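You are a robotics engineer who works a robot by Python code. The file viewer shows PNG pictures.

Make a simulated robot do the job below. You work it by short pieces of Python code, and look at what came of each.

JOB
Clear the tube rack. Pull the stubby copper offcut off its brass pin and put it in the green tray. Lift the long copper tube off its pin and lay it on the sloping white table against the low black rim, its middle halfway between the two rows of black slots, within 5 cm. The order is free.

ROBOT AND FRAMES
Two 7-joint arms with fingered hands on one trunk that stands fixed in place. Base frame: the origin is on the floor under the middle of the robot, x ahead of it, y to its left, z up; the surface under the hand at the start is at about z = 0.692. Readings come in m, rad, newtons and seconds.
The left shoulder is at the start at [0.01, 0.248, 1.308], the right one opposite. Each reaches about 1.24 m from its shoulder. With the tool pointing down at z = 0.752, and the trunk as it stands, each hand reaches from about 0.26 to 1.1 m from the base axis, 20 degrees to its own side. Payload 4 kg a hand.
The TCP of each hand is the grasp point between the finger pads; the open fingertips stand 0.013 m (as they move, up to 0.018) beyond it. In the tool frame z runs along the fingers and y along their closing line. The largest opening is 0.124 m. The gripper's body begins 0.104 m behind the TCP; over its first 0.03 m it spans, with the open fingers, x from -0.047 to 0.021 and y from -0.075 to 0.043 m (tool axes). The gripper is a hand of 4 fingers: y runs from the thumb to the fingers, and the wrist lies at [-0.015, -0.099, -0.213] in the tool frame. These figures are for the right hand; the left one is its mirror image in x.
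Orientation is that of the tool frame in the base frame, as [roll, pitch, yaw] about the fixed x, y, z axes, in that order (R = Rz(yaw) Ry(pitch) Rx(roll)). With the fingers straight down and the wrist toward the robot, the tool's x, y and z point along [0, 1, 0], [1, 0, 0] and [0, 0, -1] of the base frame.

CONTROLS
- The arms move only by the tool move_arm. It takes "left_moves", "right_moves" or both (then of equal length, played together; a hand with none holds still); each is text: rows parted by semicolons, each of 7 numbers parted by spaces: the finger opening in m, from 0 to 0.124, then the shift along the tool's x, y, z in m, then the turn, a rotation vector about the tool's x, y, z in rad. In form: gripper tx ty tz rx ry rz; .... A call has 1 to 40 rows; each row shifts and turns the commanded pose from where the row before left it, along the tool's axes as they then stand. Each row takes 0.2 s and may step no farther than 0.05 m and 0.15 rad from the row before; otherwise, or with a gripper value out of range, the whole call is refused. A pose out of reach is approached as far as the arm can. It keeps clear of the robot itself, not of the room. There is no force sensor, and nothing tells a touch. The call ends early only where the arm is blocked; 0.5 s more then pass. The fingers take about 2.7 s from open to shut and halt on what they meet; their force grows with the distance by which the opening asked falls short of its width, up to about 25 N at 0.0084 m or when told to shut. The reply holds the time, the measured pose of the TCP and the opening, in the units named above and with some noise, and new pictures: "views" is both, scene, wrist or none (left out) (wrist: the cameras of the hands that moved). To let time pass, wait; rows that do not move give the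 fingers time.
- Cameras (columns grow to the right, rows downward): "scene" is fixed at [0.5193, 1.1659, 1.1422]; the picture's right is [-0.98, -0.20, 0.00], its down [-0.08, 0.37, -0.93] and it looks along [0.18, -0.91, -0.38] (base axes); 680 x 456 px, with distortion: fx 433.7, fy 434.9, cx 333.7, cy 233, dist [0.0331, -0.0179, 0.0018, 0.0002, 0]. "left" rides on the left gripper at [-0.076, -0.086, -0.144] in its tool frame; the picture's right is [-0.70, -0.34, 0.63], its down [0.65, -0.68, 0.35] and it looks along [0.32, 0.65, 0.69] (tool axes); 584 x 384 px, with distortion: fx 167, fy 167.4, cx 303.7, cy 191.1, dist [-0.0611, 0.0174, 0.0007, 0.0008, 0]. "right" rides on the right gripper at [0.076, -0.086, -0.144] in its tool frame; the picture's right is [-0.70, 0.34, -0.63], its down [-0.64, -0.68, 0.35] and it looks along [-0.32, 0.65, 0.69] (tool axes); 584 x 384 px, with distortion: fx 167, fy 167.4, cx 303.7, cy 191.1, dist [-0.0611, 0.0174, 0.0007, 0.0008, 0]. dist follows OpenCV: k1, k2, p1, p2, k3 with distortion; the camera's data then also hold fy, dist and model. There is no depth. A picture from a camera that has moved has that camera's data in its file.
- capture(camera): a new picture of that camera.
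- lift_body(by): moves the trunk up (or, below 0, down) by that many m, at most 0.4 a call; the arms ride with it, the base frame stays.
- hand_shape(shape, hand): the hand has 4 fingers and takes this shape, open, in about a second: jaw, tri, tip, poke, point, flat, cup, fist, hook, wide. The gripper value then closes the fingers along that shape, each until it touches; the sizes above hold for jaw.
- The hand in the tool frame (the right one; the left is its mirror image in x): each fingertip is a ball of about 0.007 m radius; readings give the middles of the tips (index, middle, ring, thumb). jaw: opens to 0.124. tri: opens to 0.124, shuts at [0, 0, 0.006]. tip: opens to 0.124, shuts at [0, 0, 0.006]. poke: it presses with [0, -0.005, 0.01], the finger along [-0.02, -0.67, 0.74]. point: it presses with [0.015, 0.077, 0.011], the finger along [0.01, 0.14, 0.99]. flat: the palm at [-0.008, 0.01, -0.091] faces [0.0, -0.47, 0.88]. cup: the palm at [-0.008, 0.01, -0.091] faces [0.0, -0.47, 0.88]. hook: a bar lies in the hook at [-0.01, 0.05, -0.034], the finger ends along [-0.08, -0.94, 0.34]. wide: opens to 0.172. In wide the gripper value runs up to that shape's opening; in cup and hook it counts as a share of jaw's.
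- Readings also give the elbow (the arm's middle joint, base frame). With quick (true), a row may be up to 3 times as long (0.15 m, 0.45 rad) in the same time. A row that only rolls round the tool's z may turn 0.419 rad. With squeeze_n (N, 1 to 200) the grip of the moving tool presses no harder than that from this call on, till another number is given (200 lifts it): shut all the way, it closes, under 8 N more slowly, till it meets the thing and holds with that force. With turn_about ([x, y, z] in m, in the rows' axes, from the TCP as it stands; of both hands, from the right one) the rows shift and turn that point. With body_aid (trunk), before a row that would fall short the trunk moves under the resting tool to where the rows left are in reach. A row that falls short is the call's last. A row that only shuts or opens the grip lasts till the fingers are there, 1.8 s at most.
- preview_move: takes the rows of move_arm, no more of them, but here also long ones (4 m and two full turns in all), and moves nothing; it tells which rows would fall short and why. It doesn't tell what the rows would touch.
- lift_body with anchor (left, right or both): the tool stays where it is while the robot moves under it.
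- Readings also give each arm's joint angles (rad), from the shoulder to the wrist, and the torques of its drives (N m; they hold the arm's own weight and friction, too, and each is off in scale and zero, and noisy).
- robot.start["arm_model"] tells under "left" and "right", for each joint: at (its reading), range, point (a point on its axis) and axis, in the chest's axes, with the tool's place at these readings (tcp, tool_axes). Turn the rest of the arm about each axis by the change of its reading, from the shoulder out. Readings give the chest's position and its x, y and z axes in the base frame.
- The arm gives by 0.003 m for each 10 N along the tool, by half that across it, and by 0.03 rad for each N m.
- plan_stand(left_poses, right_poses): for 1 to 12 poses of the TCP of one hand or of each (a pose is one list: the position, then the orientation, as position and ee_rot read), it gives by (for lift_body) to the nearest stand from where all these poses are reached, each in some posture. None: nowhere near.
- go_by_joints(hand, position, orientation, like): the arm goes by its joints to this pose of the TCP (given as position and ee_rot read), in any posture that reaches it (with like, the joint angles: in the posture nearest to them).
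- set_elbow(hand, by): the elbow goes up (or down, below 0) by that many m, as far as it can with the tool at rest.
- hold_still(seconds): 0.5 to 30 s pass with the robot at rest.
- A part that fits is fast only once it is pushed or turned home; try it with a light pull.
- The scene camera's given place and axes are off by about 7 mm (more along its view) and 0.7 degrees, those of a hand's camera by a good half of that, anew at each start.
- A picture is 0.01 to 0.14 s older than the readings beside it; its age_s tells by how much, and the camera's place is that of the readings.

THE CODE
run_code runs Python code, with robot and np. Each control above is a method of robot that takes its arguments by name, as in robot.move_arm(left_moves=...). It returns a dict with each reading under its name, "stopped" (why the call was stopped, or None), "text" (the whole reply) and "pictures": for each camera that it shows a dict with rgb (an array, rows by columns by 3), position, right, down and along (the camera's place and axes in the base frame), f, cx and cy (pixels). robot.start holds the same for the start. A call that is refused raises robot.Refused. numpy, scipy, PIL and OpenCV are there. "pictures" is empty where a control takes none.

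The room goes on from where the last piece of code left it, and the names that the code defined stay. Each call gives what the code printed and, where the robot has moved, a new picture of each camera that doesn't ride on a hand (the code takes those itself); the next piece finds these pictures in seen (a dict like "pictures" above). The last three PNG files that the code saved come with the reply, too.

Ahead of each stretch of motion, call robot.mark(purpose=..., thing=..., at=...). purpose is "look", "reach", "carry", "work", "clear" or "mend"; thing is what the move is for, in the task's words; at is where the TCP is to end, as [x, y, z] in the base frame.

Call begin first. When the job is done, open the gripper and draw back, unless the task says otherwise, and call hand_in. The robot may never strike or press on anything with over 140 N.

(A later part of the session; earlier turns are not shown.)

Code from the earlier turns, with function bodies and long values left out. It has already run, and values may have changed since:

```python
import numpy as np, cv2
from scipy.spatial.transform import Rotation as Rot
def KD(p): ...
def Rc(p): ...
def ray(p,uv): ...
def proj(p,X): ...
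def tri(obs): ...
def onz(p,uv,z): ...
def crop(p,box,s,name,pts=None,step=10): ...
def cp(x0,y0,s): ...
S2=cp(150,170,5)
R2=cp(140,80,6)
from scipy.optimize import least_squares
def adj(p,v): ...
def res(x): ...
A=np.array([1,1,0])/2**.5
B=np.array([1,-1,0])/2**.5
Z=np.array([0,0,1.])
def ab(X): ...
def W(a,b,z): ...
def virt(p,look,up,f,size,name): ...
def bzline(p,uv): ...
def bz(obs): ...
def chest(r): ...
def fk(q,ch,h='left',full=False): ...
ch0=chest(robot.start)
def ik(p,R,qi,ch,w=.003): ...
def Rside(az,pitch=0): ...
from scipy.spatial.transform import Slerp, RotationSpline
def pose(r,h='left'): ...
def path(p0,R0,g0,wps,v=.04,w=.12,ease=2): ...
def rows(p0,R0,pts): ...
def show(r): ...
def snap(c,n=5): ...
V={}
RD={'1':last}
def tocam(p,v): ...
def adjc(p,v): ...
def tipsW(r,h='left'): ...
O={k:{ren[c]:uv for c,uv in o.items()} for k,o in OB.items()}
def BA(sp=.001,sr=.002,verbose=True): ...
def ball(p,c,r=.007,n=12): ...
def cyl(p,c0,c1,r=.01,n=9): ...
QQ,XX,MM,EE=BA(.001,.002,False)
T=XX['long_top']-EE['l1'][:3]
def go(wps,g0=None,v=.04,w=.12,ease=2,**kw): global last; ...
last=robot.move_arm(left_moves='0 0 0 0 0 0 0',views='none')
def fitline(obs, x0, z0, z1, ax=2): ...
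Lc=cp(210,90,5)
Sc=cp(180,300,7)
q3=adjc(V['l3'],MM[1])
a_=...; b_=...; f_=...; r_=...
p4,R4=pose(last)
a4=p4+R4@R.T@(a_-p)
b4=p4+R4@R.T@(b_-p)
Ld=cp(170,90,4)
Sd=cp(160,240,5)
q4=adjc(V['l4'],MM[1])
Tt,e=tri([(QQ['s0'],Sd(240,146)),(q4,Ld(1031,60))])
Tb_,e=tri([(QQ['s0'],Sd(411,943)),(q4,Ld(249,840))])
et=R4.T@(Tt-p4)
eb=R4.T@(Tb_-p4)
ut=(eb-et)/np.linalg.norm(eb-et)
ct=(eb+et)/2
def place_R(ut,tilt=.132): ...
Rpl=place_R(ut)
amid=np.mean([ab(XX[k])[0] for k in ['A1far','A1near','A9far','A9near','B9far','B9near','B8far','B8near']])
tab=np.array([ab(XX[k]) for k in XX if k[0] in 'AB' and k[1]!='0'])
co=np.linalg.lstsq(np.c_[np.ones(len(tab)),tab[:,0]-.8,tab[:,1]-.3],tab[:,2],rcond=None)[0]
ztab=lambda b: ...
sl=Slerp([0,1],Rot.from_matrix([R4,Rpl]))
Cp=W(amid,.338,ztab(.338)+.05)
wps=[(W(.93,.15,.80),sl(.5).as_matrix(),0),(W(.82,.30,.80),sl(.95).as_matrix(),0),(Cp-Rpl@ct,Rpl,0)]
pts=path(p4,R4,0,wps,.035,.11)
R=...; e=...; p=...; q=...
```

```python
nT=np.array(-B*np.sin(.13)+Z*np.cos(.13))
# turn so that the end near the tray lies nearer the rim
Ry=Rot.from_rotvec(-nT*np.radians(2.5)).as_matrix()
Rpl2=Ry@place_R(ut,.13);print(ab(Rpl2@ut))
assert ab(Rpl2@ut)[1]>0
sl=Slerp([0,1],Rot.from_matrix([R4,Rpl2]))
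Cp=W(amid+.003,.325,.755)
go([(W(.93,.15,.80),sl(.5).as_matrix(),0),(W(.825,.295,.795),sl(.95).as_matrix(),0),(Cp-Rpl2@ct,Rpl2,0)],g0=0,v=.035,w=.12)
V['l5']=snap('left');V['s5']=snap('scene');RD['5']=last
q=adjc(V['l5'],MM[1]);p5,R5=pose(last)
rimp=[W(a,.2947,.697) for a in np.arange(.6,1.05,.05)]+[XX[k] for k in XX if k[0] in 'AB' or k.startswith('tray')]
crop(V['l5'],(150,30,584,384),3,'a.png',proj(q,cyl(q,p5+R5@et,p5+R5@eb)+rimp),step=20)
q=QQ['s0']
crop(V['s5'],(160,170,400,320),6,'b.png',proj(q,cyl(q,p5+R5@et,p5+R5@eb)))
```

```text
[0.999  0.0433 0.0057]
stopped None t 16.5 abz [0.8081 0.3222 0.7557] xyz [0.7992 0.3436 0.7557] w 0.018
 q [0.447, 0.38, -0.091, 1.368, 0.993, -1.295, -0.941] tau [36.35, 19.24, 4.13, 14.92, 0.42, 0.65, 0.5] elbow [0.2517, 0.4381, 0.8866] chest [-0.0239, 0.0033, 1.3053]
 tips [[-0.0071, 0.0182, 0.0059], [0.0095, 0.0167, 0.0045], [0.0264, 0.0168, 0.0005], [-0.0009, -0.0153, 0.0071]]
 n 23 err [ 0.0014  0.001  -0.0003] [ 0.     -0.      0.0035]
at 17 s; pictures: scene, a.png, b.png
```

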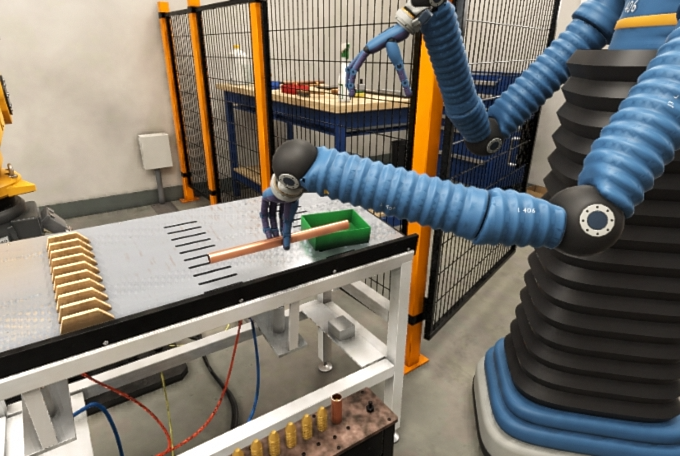

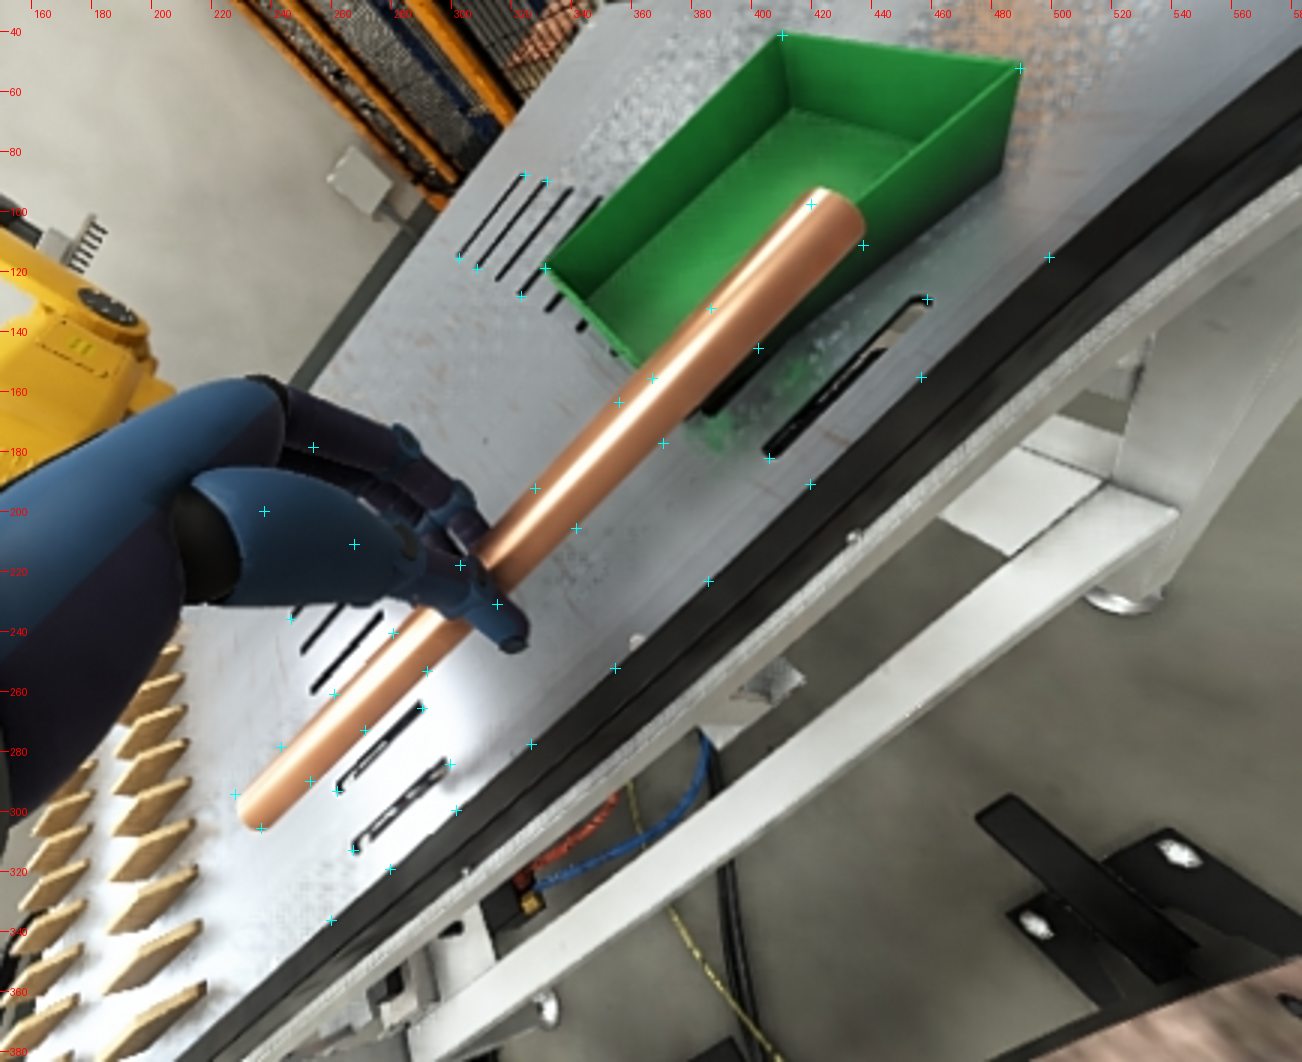

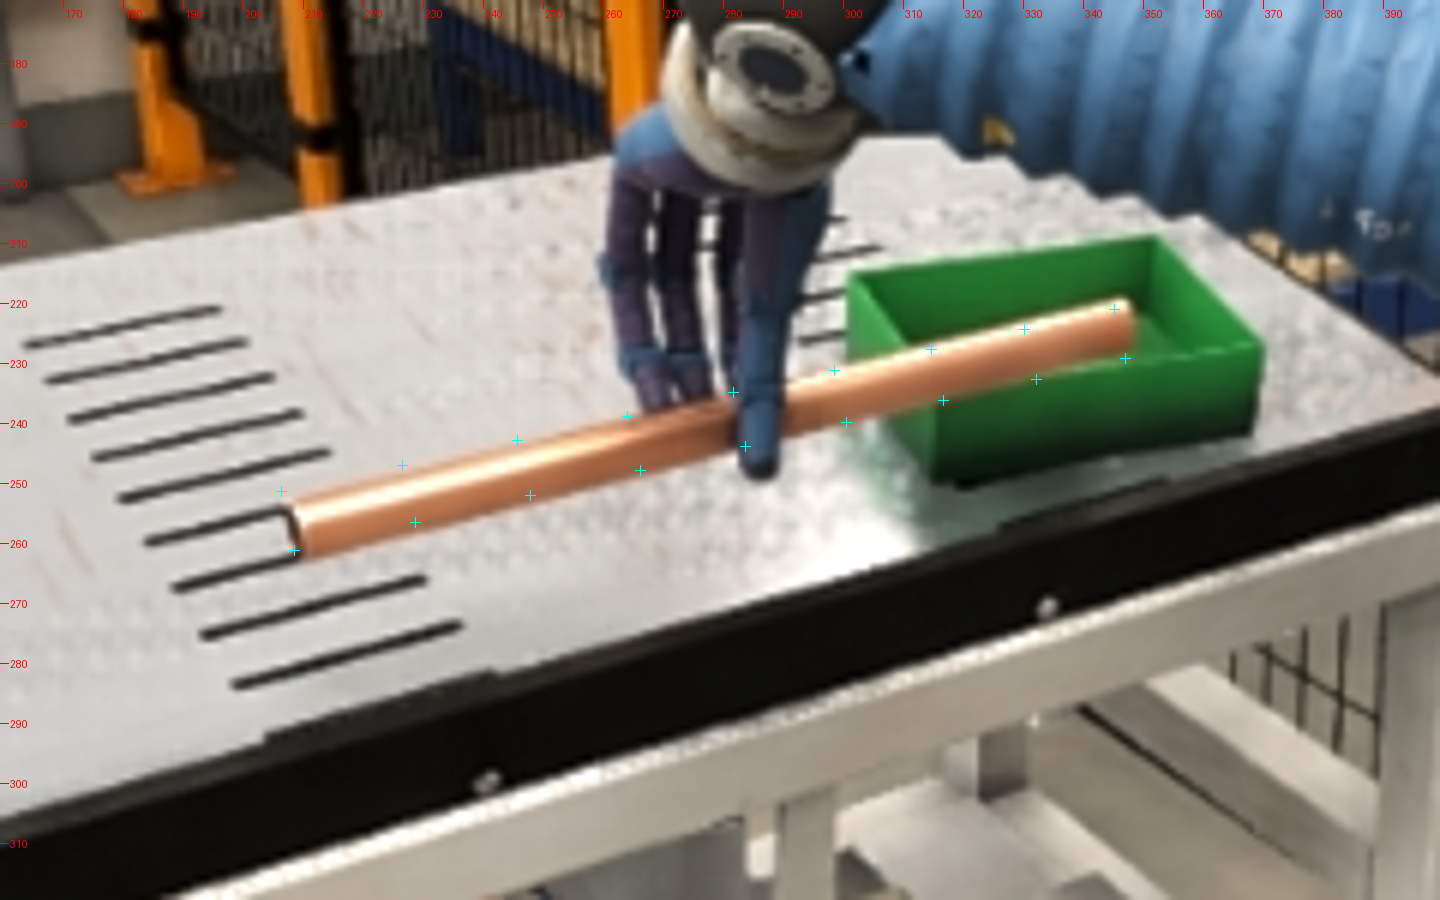

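```python
Le=cp(150,30,3);Se=cp(160,170,6)
for k,uv in {'trayNR':(783,33),'trayNL':(1022,68),'trayFR':(546,267),'B9near':(523,174),'B9far':(459,257),'B8near':(546,180),'B8far':(477,268),'B6far':(520,295),'B0near':(925,297),'B0far':(768,457),'A1near':(423,706),'A1far':(338,791),'A0near':(449,762),'A0far':(355,851),'screw2':(466,873)}.items(): O[k]['l5']=Le(*uv)
QQ,XX,MM,EE=BA(.001,.002,True)
q5=adjc(V['l5'],MM[1])
Tt,e=tri([(QQ['s0'],Se(1127,323)),(QQ['l5'],Le(838,213))]);print(ab(Tt),e)
Tb_,e=tri([(QQ['s0'],Se(293,532)),(QQ['l5'],Le(255,812))]);print(ab(Tb_),e,np.linalg.norm(Tt-Tb_))
et=R5.T@(Tt-EE['l5'][:3]-p5);eb=R5.T@(Tb_-EE['l5'][:3]-p5);ut=(eb-et)/np.linalg.norm(eb-et);ct=(eb+et)/2;print(ut,ct)
tab=np.array([ab(XX[k]) for k in XX if k[0] in 'AB'])
co=np.linalg.lstsq(np.c_[np.ones(len(tab)),tab[:,0]-.8,tab[:,1]-.3],tab[:,2],rcond=None)[0];print(co)
print('rim',bz([(QQ['s0'],S2(650,510)),(QQ['r0'],R2(106,520))]),bz([(QQ['s0'],S2(650,510)),(QQ['l5'],Le(708,580))]))
print('spot',ab(onz(QQ['l5'],Le(637,640),.679)))
for k in ['long_top','stub_top','pin2','hole_c','trayFL','trayNL']: print(k,ab(XX[k]))
crop(V['l5'],(300,190,440,290),9,'a.png')
```

```text
l0 rms 0.19 []
l1 rms 0.11 []
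l5 rms 0.23 []
r0 rms 0.13 []
s0 rms 0.14 []
 tip l1 1 left 0 [-0.4 -1.4]
 tip l1 1 left 1 [-0.5 -1.6]
 tip l0 0 left 0 [0.5 0.7]
 tip l0 0 left 1 [1.  0.8]
 tip l0 0 left 2 [0.4 0.5]
 tip s0 1 left 3 [-0.4  0.1]
 tip s0 1 left 0 [0.4 0.5]
 tip s0 0 left 3 [ 0.9 -0.3]
 tip s0 0 left 2 [-0.2  0.1]
 tip s0 0 right 0 [-0.4  0.2]
 tip r0 0 right 0 [-0.1 -0.6]
 tip r0 0 right 1 [0.1 0.7]
cost 37.63206997696924 ['l0', 'l1', 'l5', 'r0']
[[ 0.0041  0.0025 -0.008  -0.015  -0.004  -0.0012]
 [ 0.0032  0.0007 -0.0074 -0.0005 -0.0023  0.0015]
 [-0.0031  0.0013  0.0031  0.001   0.0033 -0.0049]
 [ 0.0003  0.      0.0003  0.0001 -0.0009 -0.0016]
 [-0.     -0.0003  0.0003 -0.0011  0.0008  0.0007]
 [ 0.0001  0.0001 -0.0004  0.0008  0.0003  0.0001]
 [-0.0002  0.     -0.0003 -0.001  -0.0005  0.0004]]
[0.6412 0.3167 0.7595] [0.0009, 0.0009]
[0.972  0.3315 0.7522] [0.0001, 0.0001] 0.33125646626564725
[ 0.9948 -0.0972  0.0309] [-0.0013  0.0022 -0.0003]
[0.6784 0.0027 0.1327]
rim [0.295  0.6972] [0.295  0.6972]
spot [0.7899 0.3059 0.679 ]
long_top [1.0258 0.0976 0.7704]
stub_top [0.8164 0.098  0.4971]
pin2 [0.8512 0.0976 0.4904]
hole_c [0.809  0.0674 0.439 ]
trayFL [0.7039 0.358  0.7294]
trayNL [0.5587 0.3325 0.7261]
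at 17 s; pictures: a.png
```

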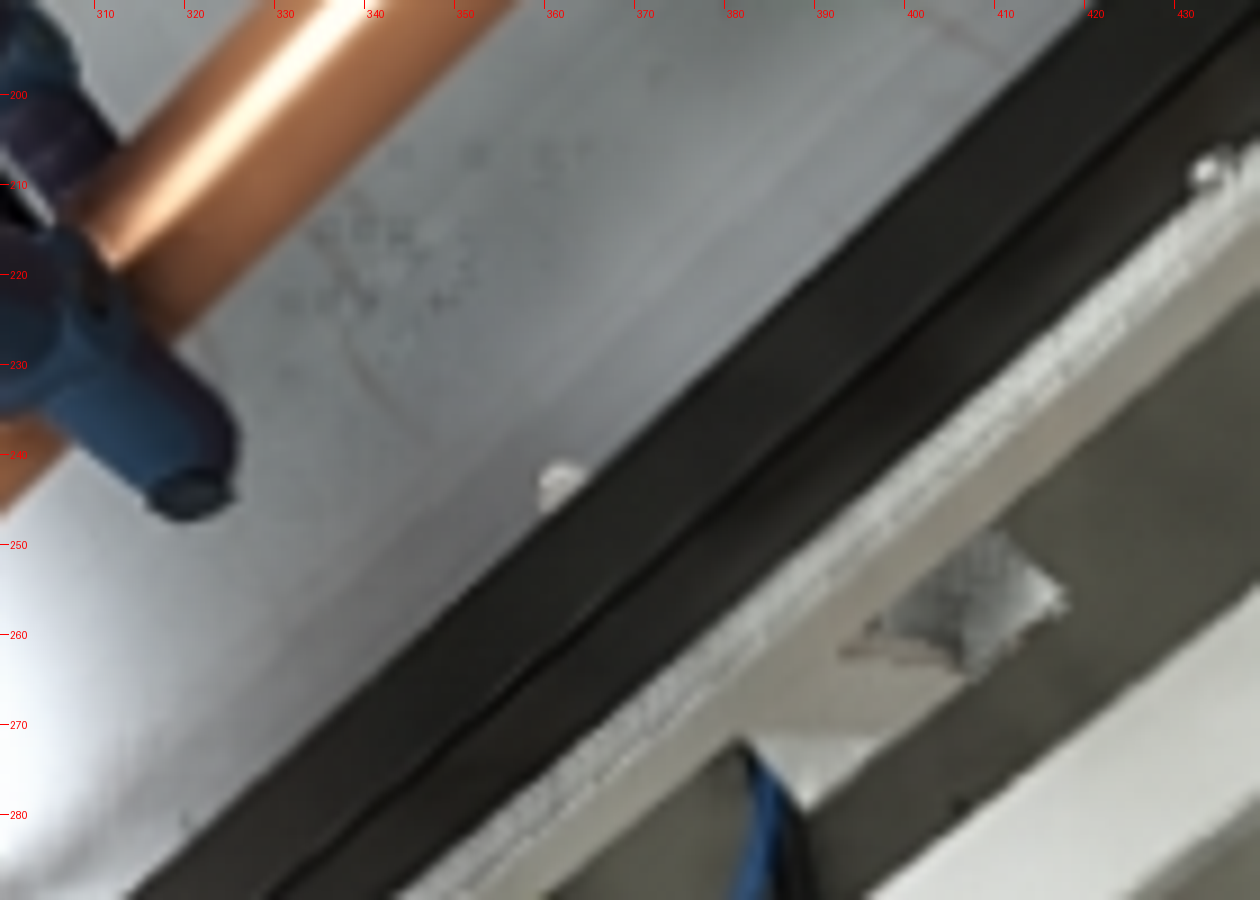

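```python
Rpl3=Rot.from_rotvec(-nT*np.radians(2.3)).as_matrix()@place_R(ut,.075)
bC=.3305
Cp=W(amid+.002,bC,.6784+.1327*(bC-.3)+.0148)
pT=Cp-Rpl3@ct
for t_ in np.array(last['left_fingertips']):
    x=ab(pT+Rpl3@t_);print(x,x[2]-.007-(.6784+.1327*(x[1]-.3)))
print(ab(pT+Rpl3@et),ab(pT+Rpl3@eb))
go([(pT+W(0,-.004,.022),Rpl3,0),(pT,Rpl3,0)],g0=0,v=.014,ease=2)
V['l6']=snap('left');V['s6']=snap('scene');RD['6']=last
q=adjc(V['l6'],MM[1]);p6,R6=pose(last)
crop(V['l6'],(190,60,520,340),4,'a.png',proj(q,cyl(q,p6+R6@et,p6+R6@eb)),step=20)
q=QQ['s0']
crop(V['s6'],(160,190,400,320),6,'b.png',proj(q,cyl(q,p6+R6@et,p6+R6@eb)))
for x in tipsW(last):
    x=ab(x);print(x,x[2]-.007-(.6784+.1327*(x[1]-.3)))
```

```text
[0.7969 0.346  0.692 ] 0.0005110294280415983
[0.8135 0.3466 0.694 ] 0.0024311225251936186
[0.8301 0.3487 0.6987] 0.006882563721248625
[0.8077 0.3138 0.6887] 0.0014250150935418704
[0.6392 0.3239 0.6964] [0.9702 0.3371 0.6981]
stopped None t 18.4 abz [0.8072 0.3297 0.6988] xyz [0.8039 0.3377 0.6988] w 0.0178
 q [0.45, 0.361, -0.138, 1.278, 0.941, -1.227, -0.984] tau [34.69, 16.25, 2.99, 15.05, 0.32, 0.81, 0.38] elbow [0.2532, 0.4284, 0.8828] chest [-0.0241, 0.0031, 1.3053]
 tips [[-0.0071, 0.0182, 0.0059], [0.0097, 0.0174, 0.0053], [0.0247, 0.0171, 0.0014], [0.0, -0.0154, 0.0068]]
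 n 7 err [0.001  0.0011 0.0019] [-0.0006  0.0024 -0.0067]
[0.7978 0.3471 0.6939] 0.002283639247419811
[0.8145 0.3486 0.6952] 0.003309999874502978
[0.8293 0.3501 0.6996] 0.0075887735599433626
[0.8096 0.315  0.6909] 0.0035355383300350596
at 18 s; pictures: scene, a.png, b.png
```

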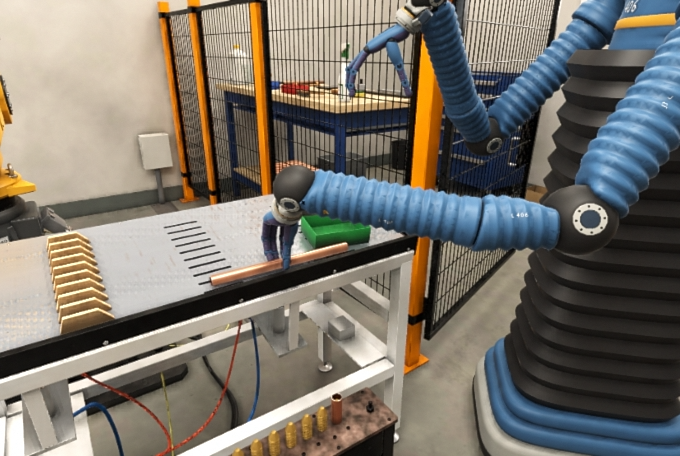

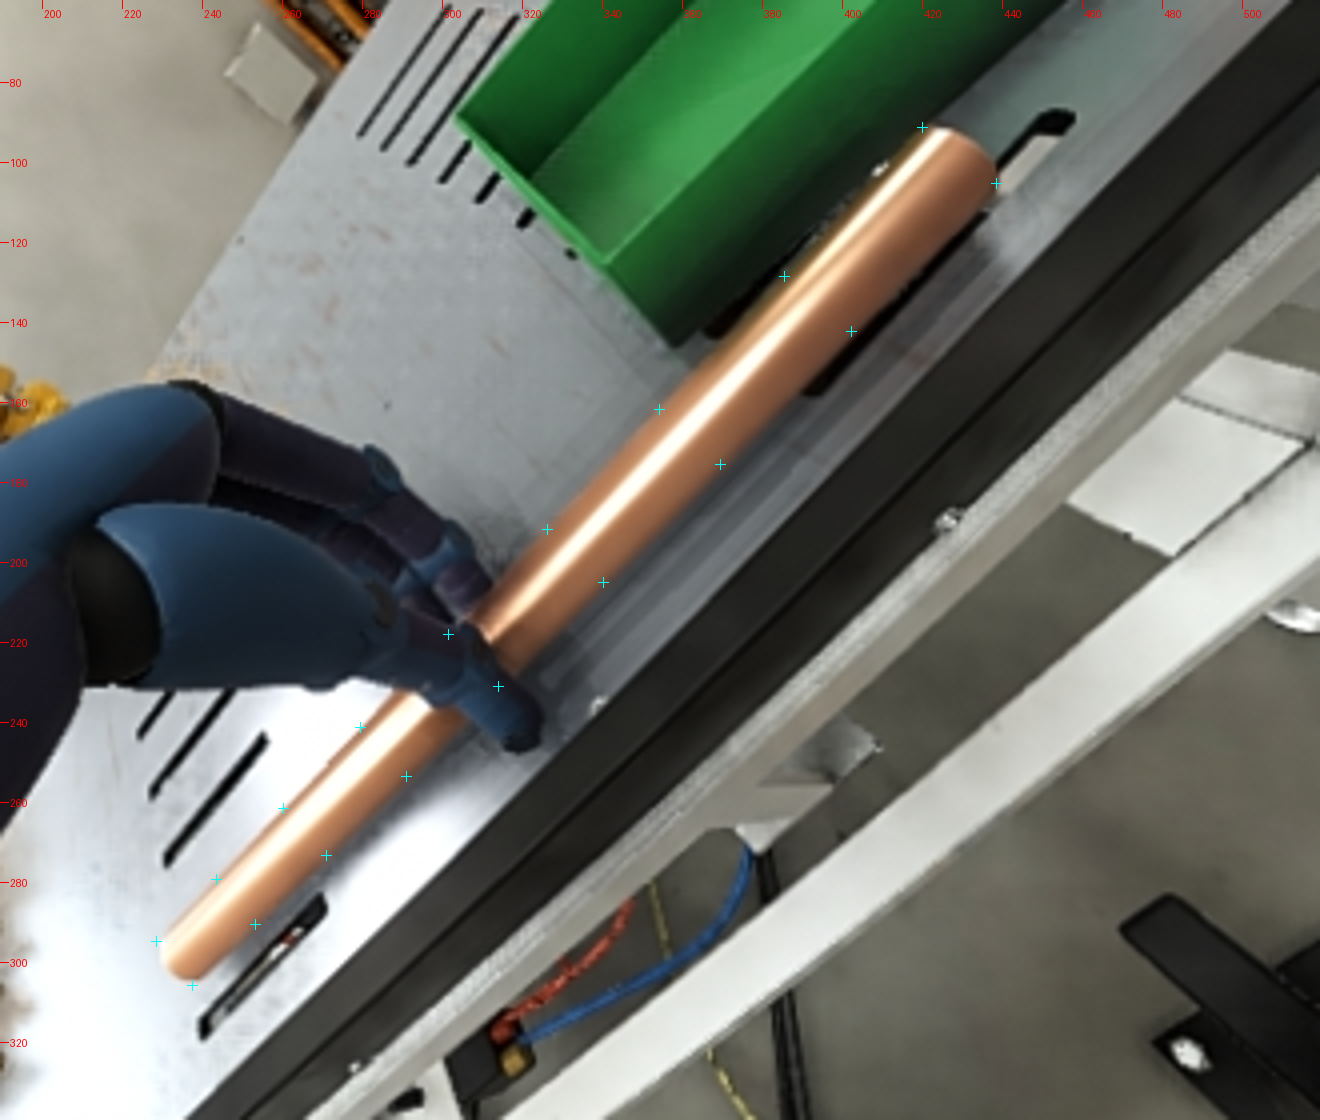

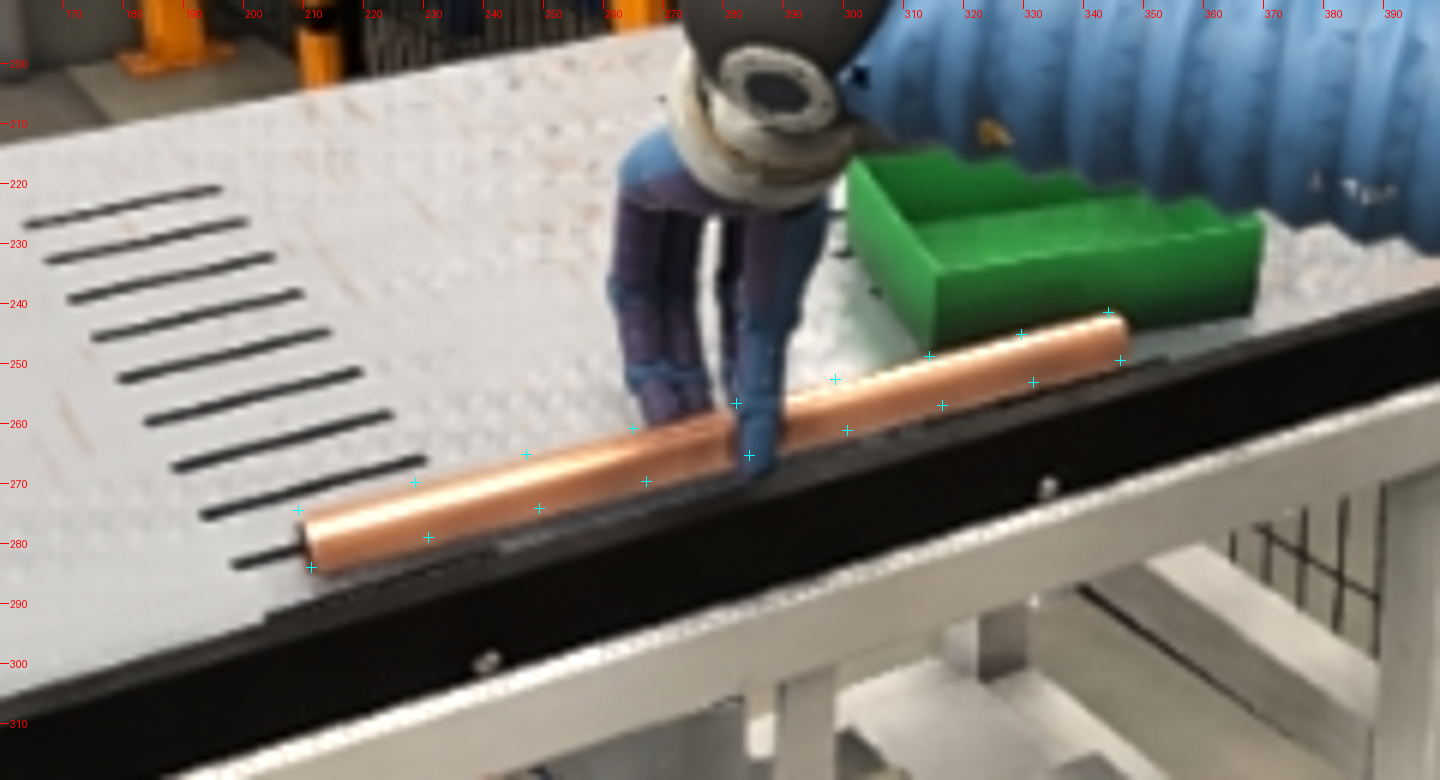

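```python
d=R6.T@(-.002*Z)
last=robot.move_arm(left_moves='0 %f %f %f 0 0 0; 0.031 0 0 0 0 0 0; 0.031 0 0 0 0 0 0'%tuple(d),views='none');show(last)
V['l7']=snap('left');V['s7']=snap('scene');RD['7']=last
crop(V['l7'],(190,60,520,340),4,'a.png',step=20)
crop(V['s7'],(160,190,400,320),6,'b.png')
```

```text
stopped None t 20.2 abz [0.807  0.3301 0.6966] xyz [0.804  0.3372 0.6966] w 0.029
 q [0.45, 0.36, -0.138, 1.274, 0.942, -1.225, -0.986] tau [33.76, 15.87, 3.03, 13.71, 0.06, 0.87, 0.4] elbow [0.2532, 0.4284, 0.8828] chest [-0.0243, 0.003, 1.3053]
 tips [[-0.0083, 0.0216, 0.004], [0.0094, 0.0209, 0.004], [0.0247, 0.0224, 0.0008], [0.0007, -0.0202, 0.0066]]
at 20 s; pictures: scene, a.png, b.png
```

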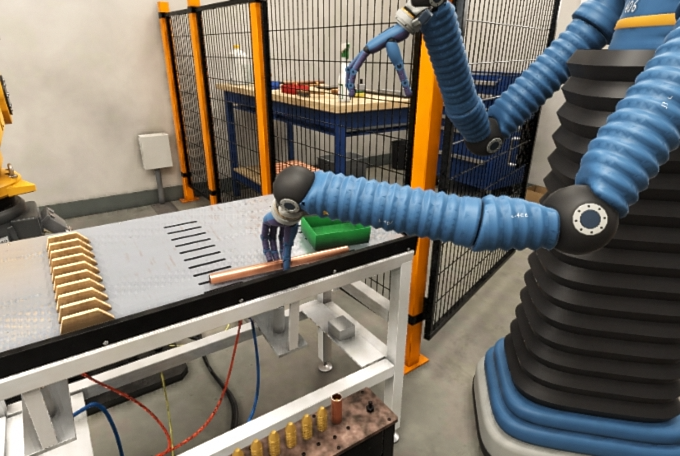

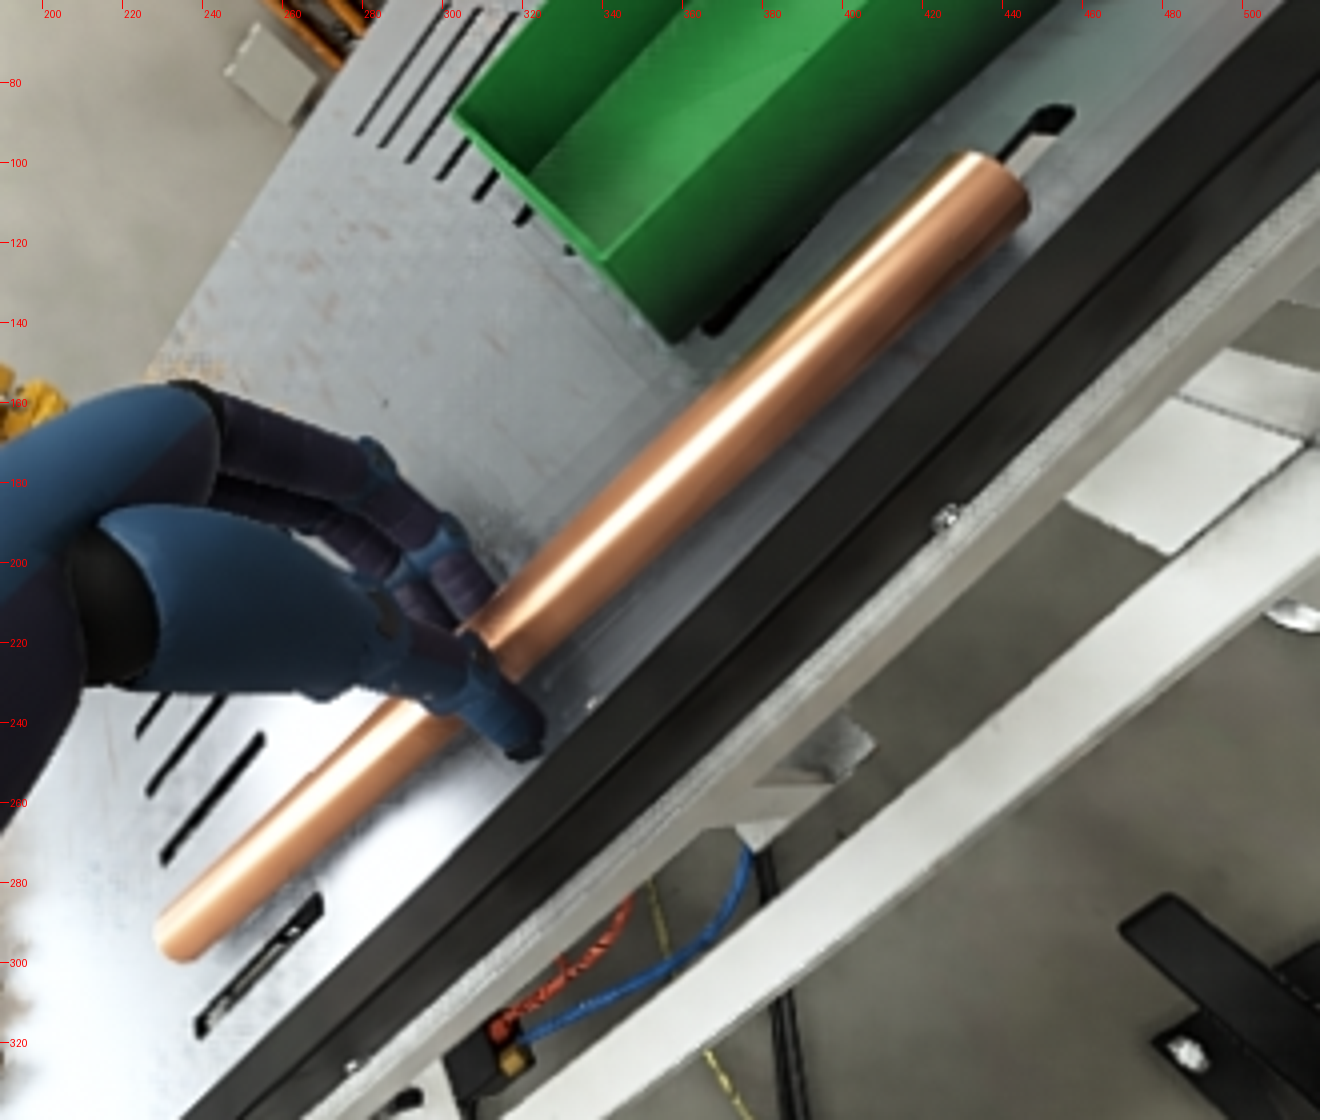

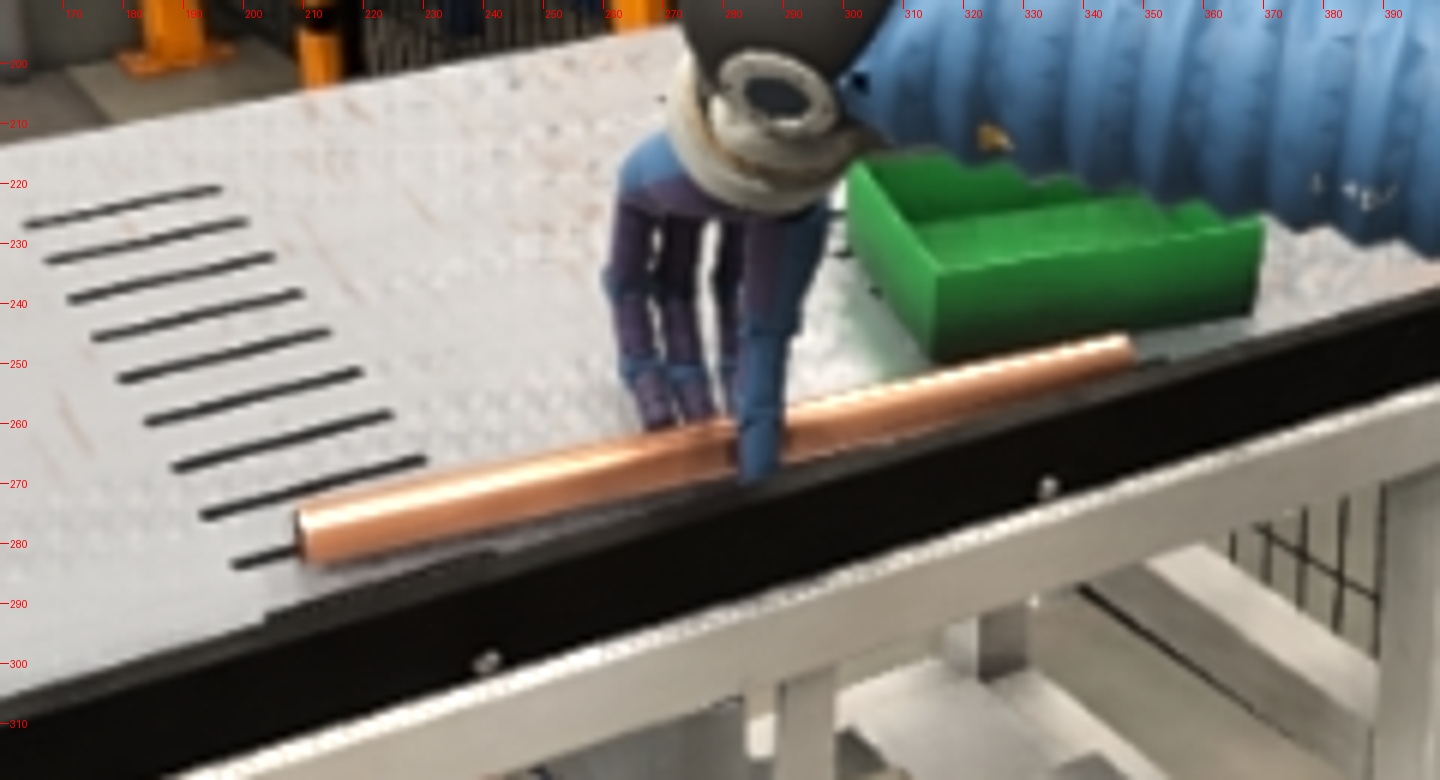

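```python
p,R=pose(last)
pe=p+.065*Z
robot.mark(purpose='clear',thing='long copper tube',at=[float(x) for x in pe])
go([(p+.025*Z,R,.032),(pe,R,.05)],g0=.031,v=.012,ease=2)
V['l8']=snap('left');V['s8']=snap('scene');RD['8']=last
q=adjc(V['l8'],MM[1])
e0,e1=W(amid-.1655,.305,.6893),W(amid+.1655,.305,.6893)
crop(V['l8'],(200,80,520,360),4,'a.png',proj(q,cyl(q,e0,e1)),step=20)
crop(V['s8'],(160,190,400,320),6,'b.png',proj(QQ['s0'],cyl(QQ['s0'],e0,e1)))
```

```text
stopped None t 22.3 abz [0.8065 0.3299 0.7618] xyz [0.8035 0.337  0.7618] w 0.0506
 q [0.469, 0.379, -0.124, 1.375, 0.932, -1.314, -0.904] tau [34.97, 18.01, 4.44, 13.65, 0.28, 0.64, 0.34] elbow [0.2598, 0.4344, 0.8906] chest [-0.024, 0.003, 1.3054]
 tips [[-0.0082, 0.0316, 0.0049], [0.0092, 0.0323, 0.0045], [0.0245, 0.0331, -0.0007], [0.0004, -0.033, 0.0077]]
 n 8 err [-0.0005 -0.0002  0.0002] [ 0.0006 -0.0008  0.002 ]
at 22 s; pictures: scene, a.png, b.png
```

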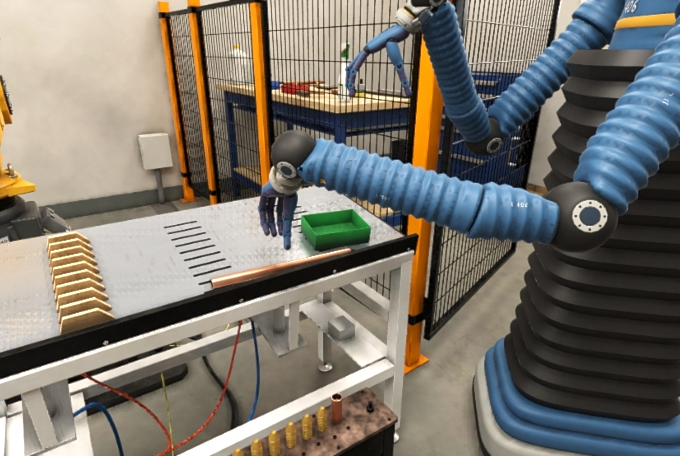

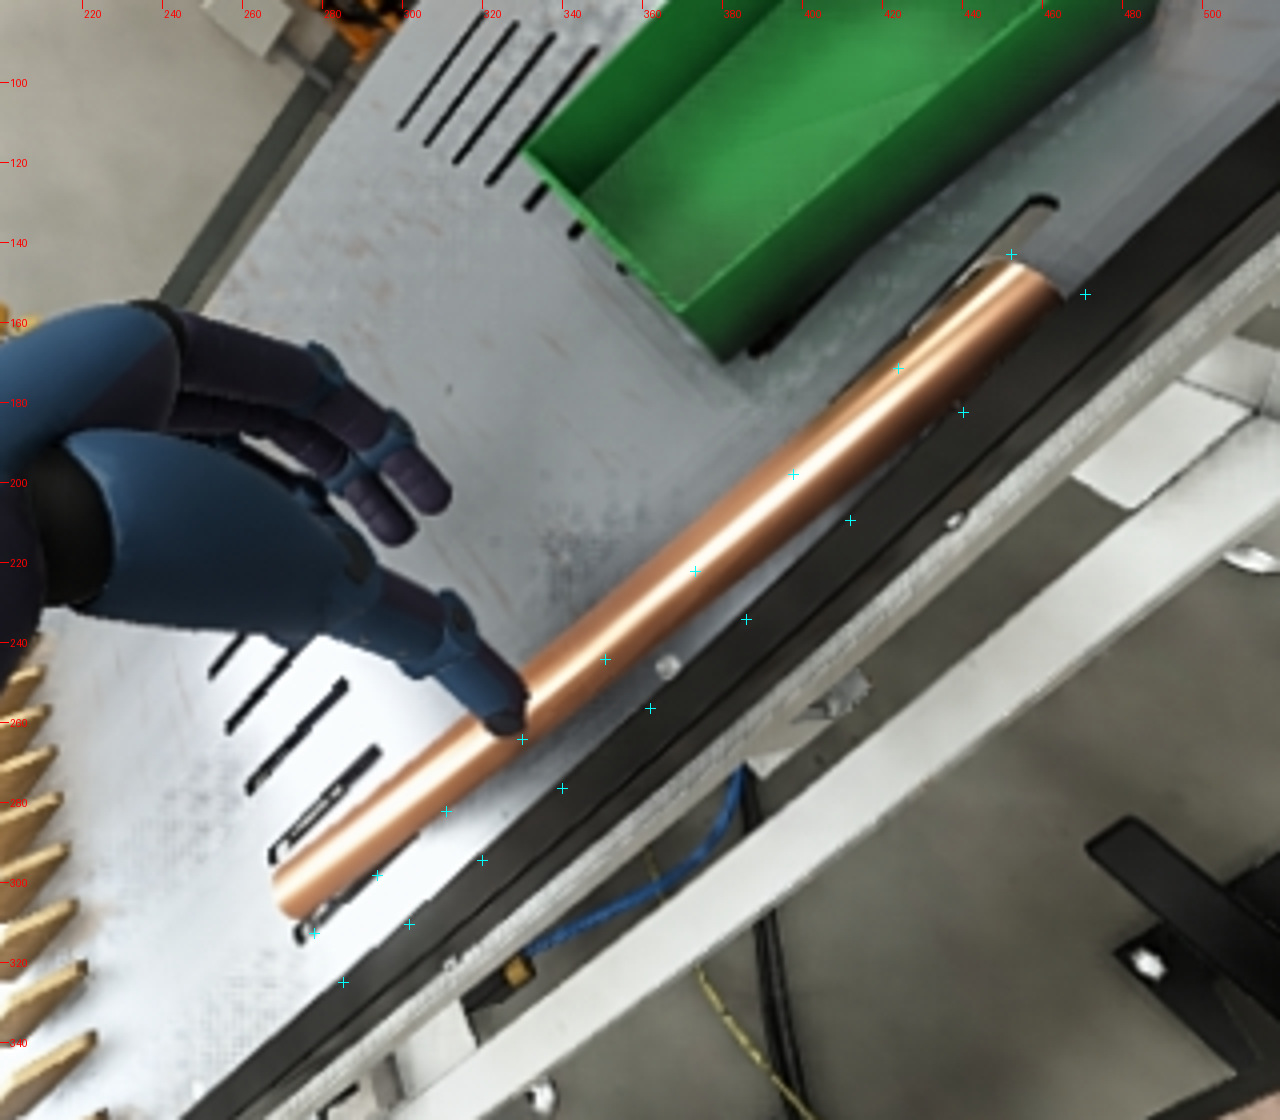

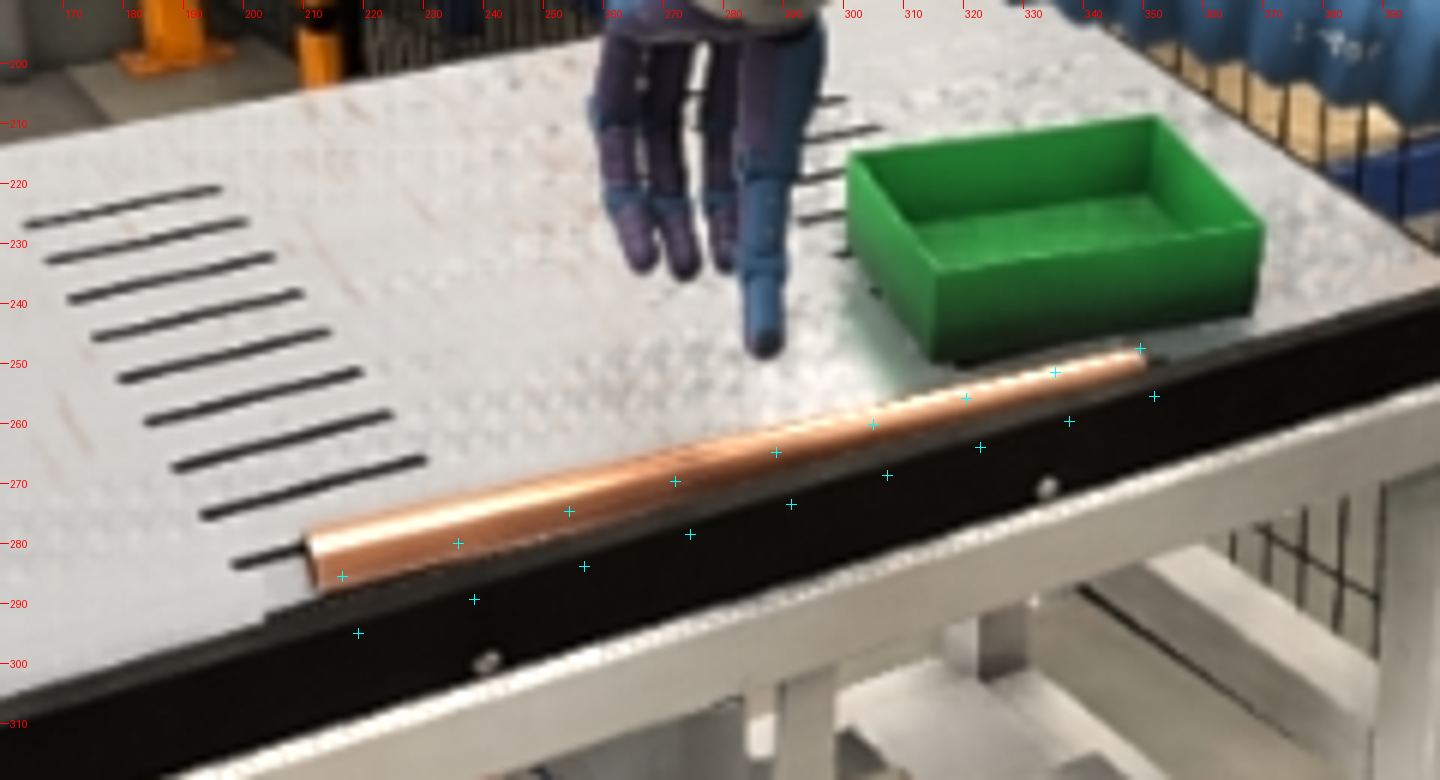

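```python
V['l9']=snap('left');V['s9']=snap('scene');RD['9']=last
q=adjc(V['l9'],MM[1])
crop(V['l9'],(200,80,520,360),4,'a.png',proj(q,cyl(q,e0,e1)),step=20)
crop(V['s9'],(160,190,400,320),6,'b.png',proj(QQ['s0'],cyl(QQ['s0'],e0,e1)))
```

```text
at 22 s; pictures: a.png, b.png
```

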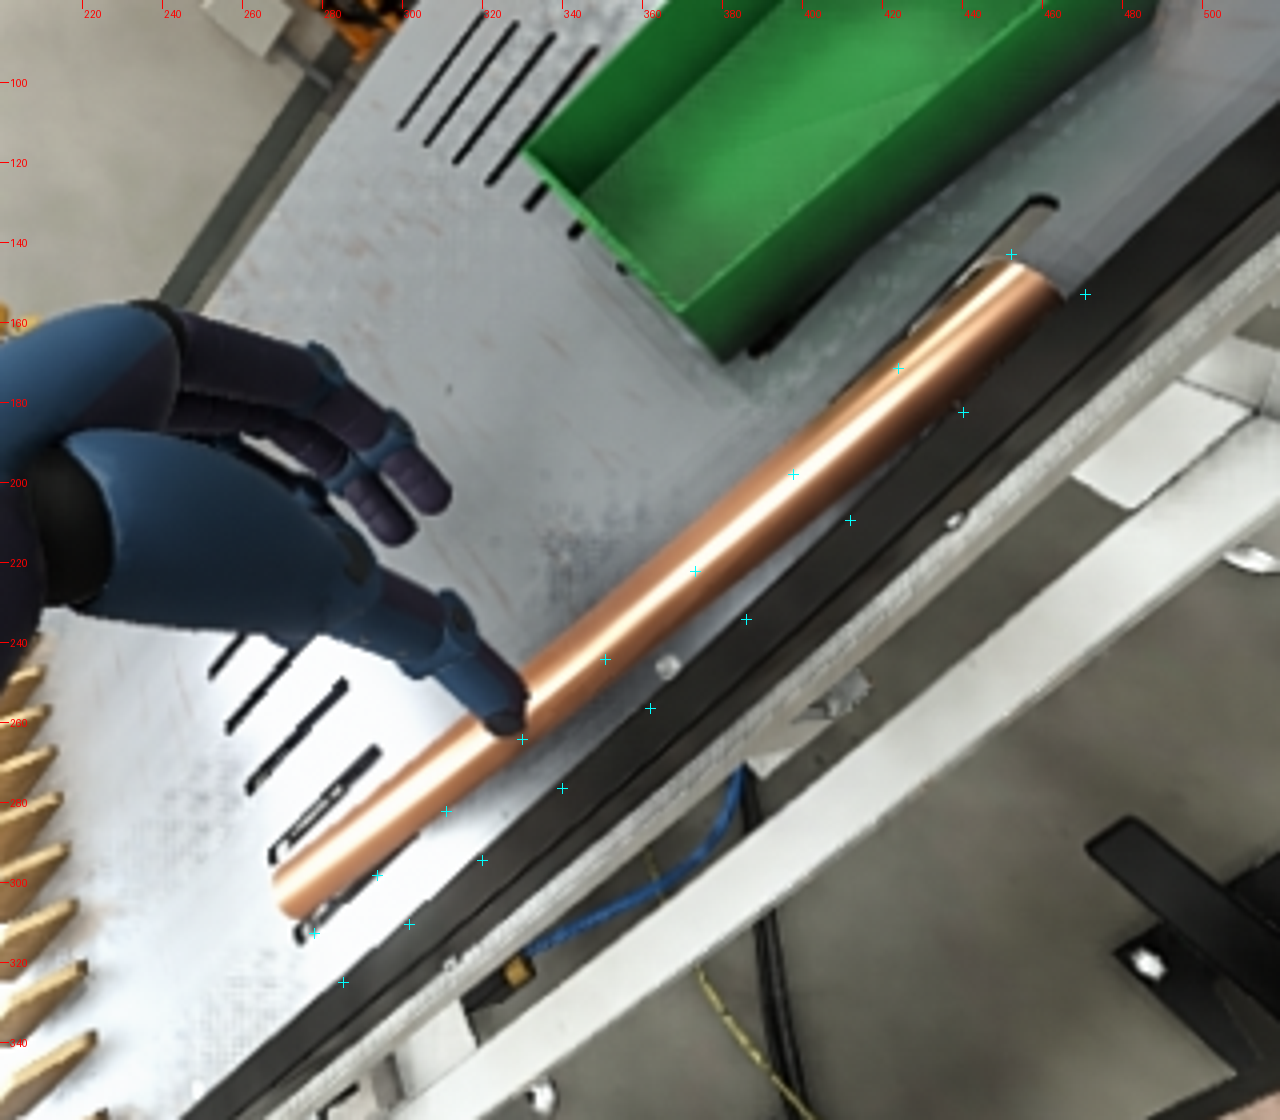

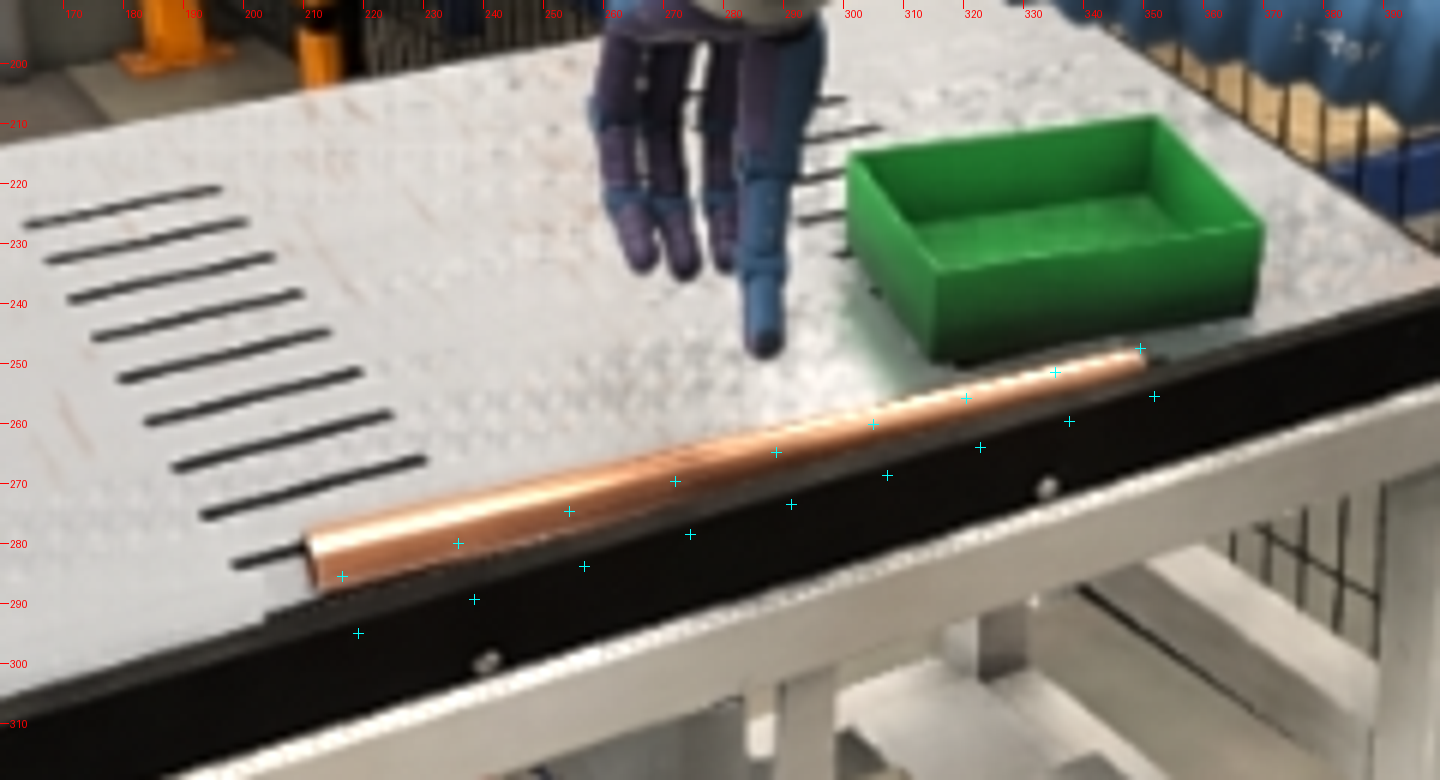

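```python
def ztab(b): return .6784+.1327*(b-.3)
def ontab(p,uv,h=.0101):
    z=.69
    for i in range(8): X=onz(p,uv,z);z=ztab(X@B)+h
    return ab(X)
Lf=cp(200,80,4)
ea=ontab(q,Lf(286,897));eb_=ontab(q,Lf(1032,279));print(ea,eb_,ontab(QQ['s0'],cp(160,190,6)(310,562)))
tb=lambda a:eb_[1]+(ea[1]-eb_[1])*(a-eb_[0])/(ea[0]-eb_[0])
tl=-.1
Rn=np.array([A,B*np.cos(tl)+Z*np.sin(tl),-Z*np.cos(tl)+B*np.sin(tl)]).T
gN=.086;fm=np.array([0,gN/2+.007,.0048])
aN=.855
def tcp_for(b,h): return W(aN,b,ztab(b)+h)-Rn@fm
b0=tb(aN+.025)+.017+.008;b1=.305+.0165-.001
print(b0,b1,'thumb',ab(tcp_for(b0,.0105)+Rn@np.array([0,-gN/2-.007,.005])))
robot.mark(purpose='mend',thing='long copper tube',at=[float(x) for x in tcp_for(b1,.0105)])
go([(tcp_for(b0,.045),Rn,gN),(tcp_for(b0,.0105),Rn,gN)],g0=.055,v=.015,w=.06,ease=1)
V['l10']=snap('left');V['s10']=snap('scene');RD['10']=last
q=adjc(V['l10'],MM[1])
for x in tipsW(last):
    x=ab(x);print(x,x[2]-ztab(x[1]),x[1]-tb(x[0]))
crop(V['l10'],(200,60,520,360),4,'a.png',proj(q,cyl(q,W(*ea),W(*eb_))),step=20)
crop(V['s10'],(160,190,400,320),6,'b.png')
```

```text
[0.9799 0.3346 0.6931] [0.6399 0.3069 0.6894] [0.9717 0.3346 0.6931]
0.3514934611558379 0.3205 thumb [0.855  0.252  0.7055]
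stopped None t 24.2 abz [0.8536 0.3022 0.7057] xyz [0.8173 0.3899 0.7057] w 0.0852
 q [0.536, 0.391, -0.171, 1.189, 0.812, -1.292, -0.819] tau [35.96, 18.67, 6.04, 14.83, -0.08, 0.71, 0.42] elbow [0.2878, 0.4409, 0.9102] chest [-0.0238, 0.0033, 1.3054]
 tips [[-0.0078, 0.0506, 0.0048], [0.0088, 0.0505, 0.0052], [0.0261, 0.0509, -0.0002], [-0.0001, -0.0512, 0.0036]]
 n 8 err [-0.0014 -0.      0.0002] [ 0.0011 -0.0074 -0.0014]
[0.8458 0.3521 0.696 ] 0.010729683152583935 0.028412329704611217
[0.8624 0.352  0.6958] 0.010455855916719159 0.02694392261685924
[0.8797 0.3529 0.7012] 0.015772289845590315 0.0264735938702092
[0.8536 0.2509 0.707 ] 0.03511728275589909 -0.07343171232944717
at 24 s; pictures: scene, a.png, b.png
```

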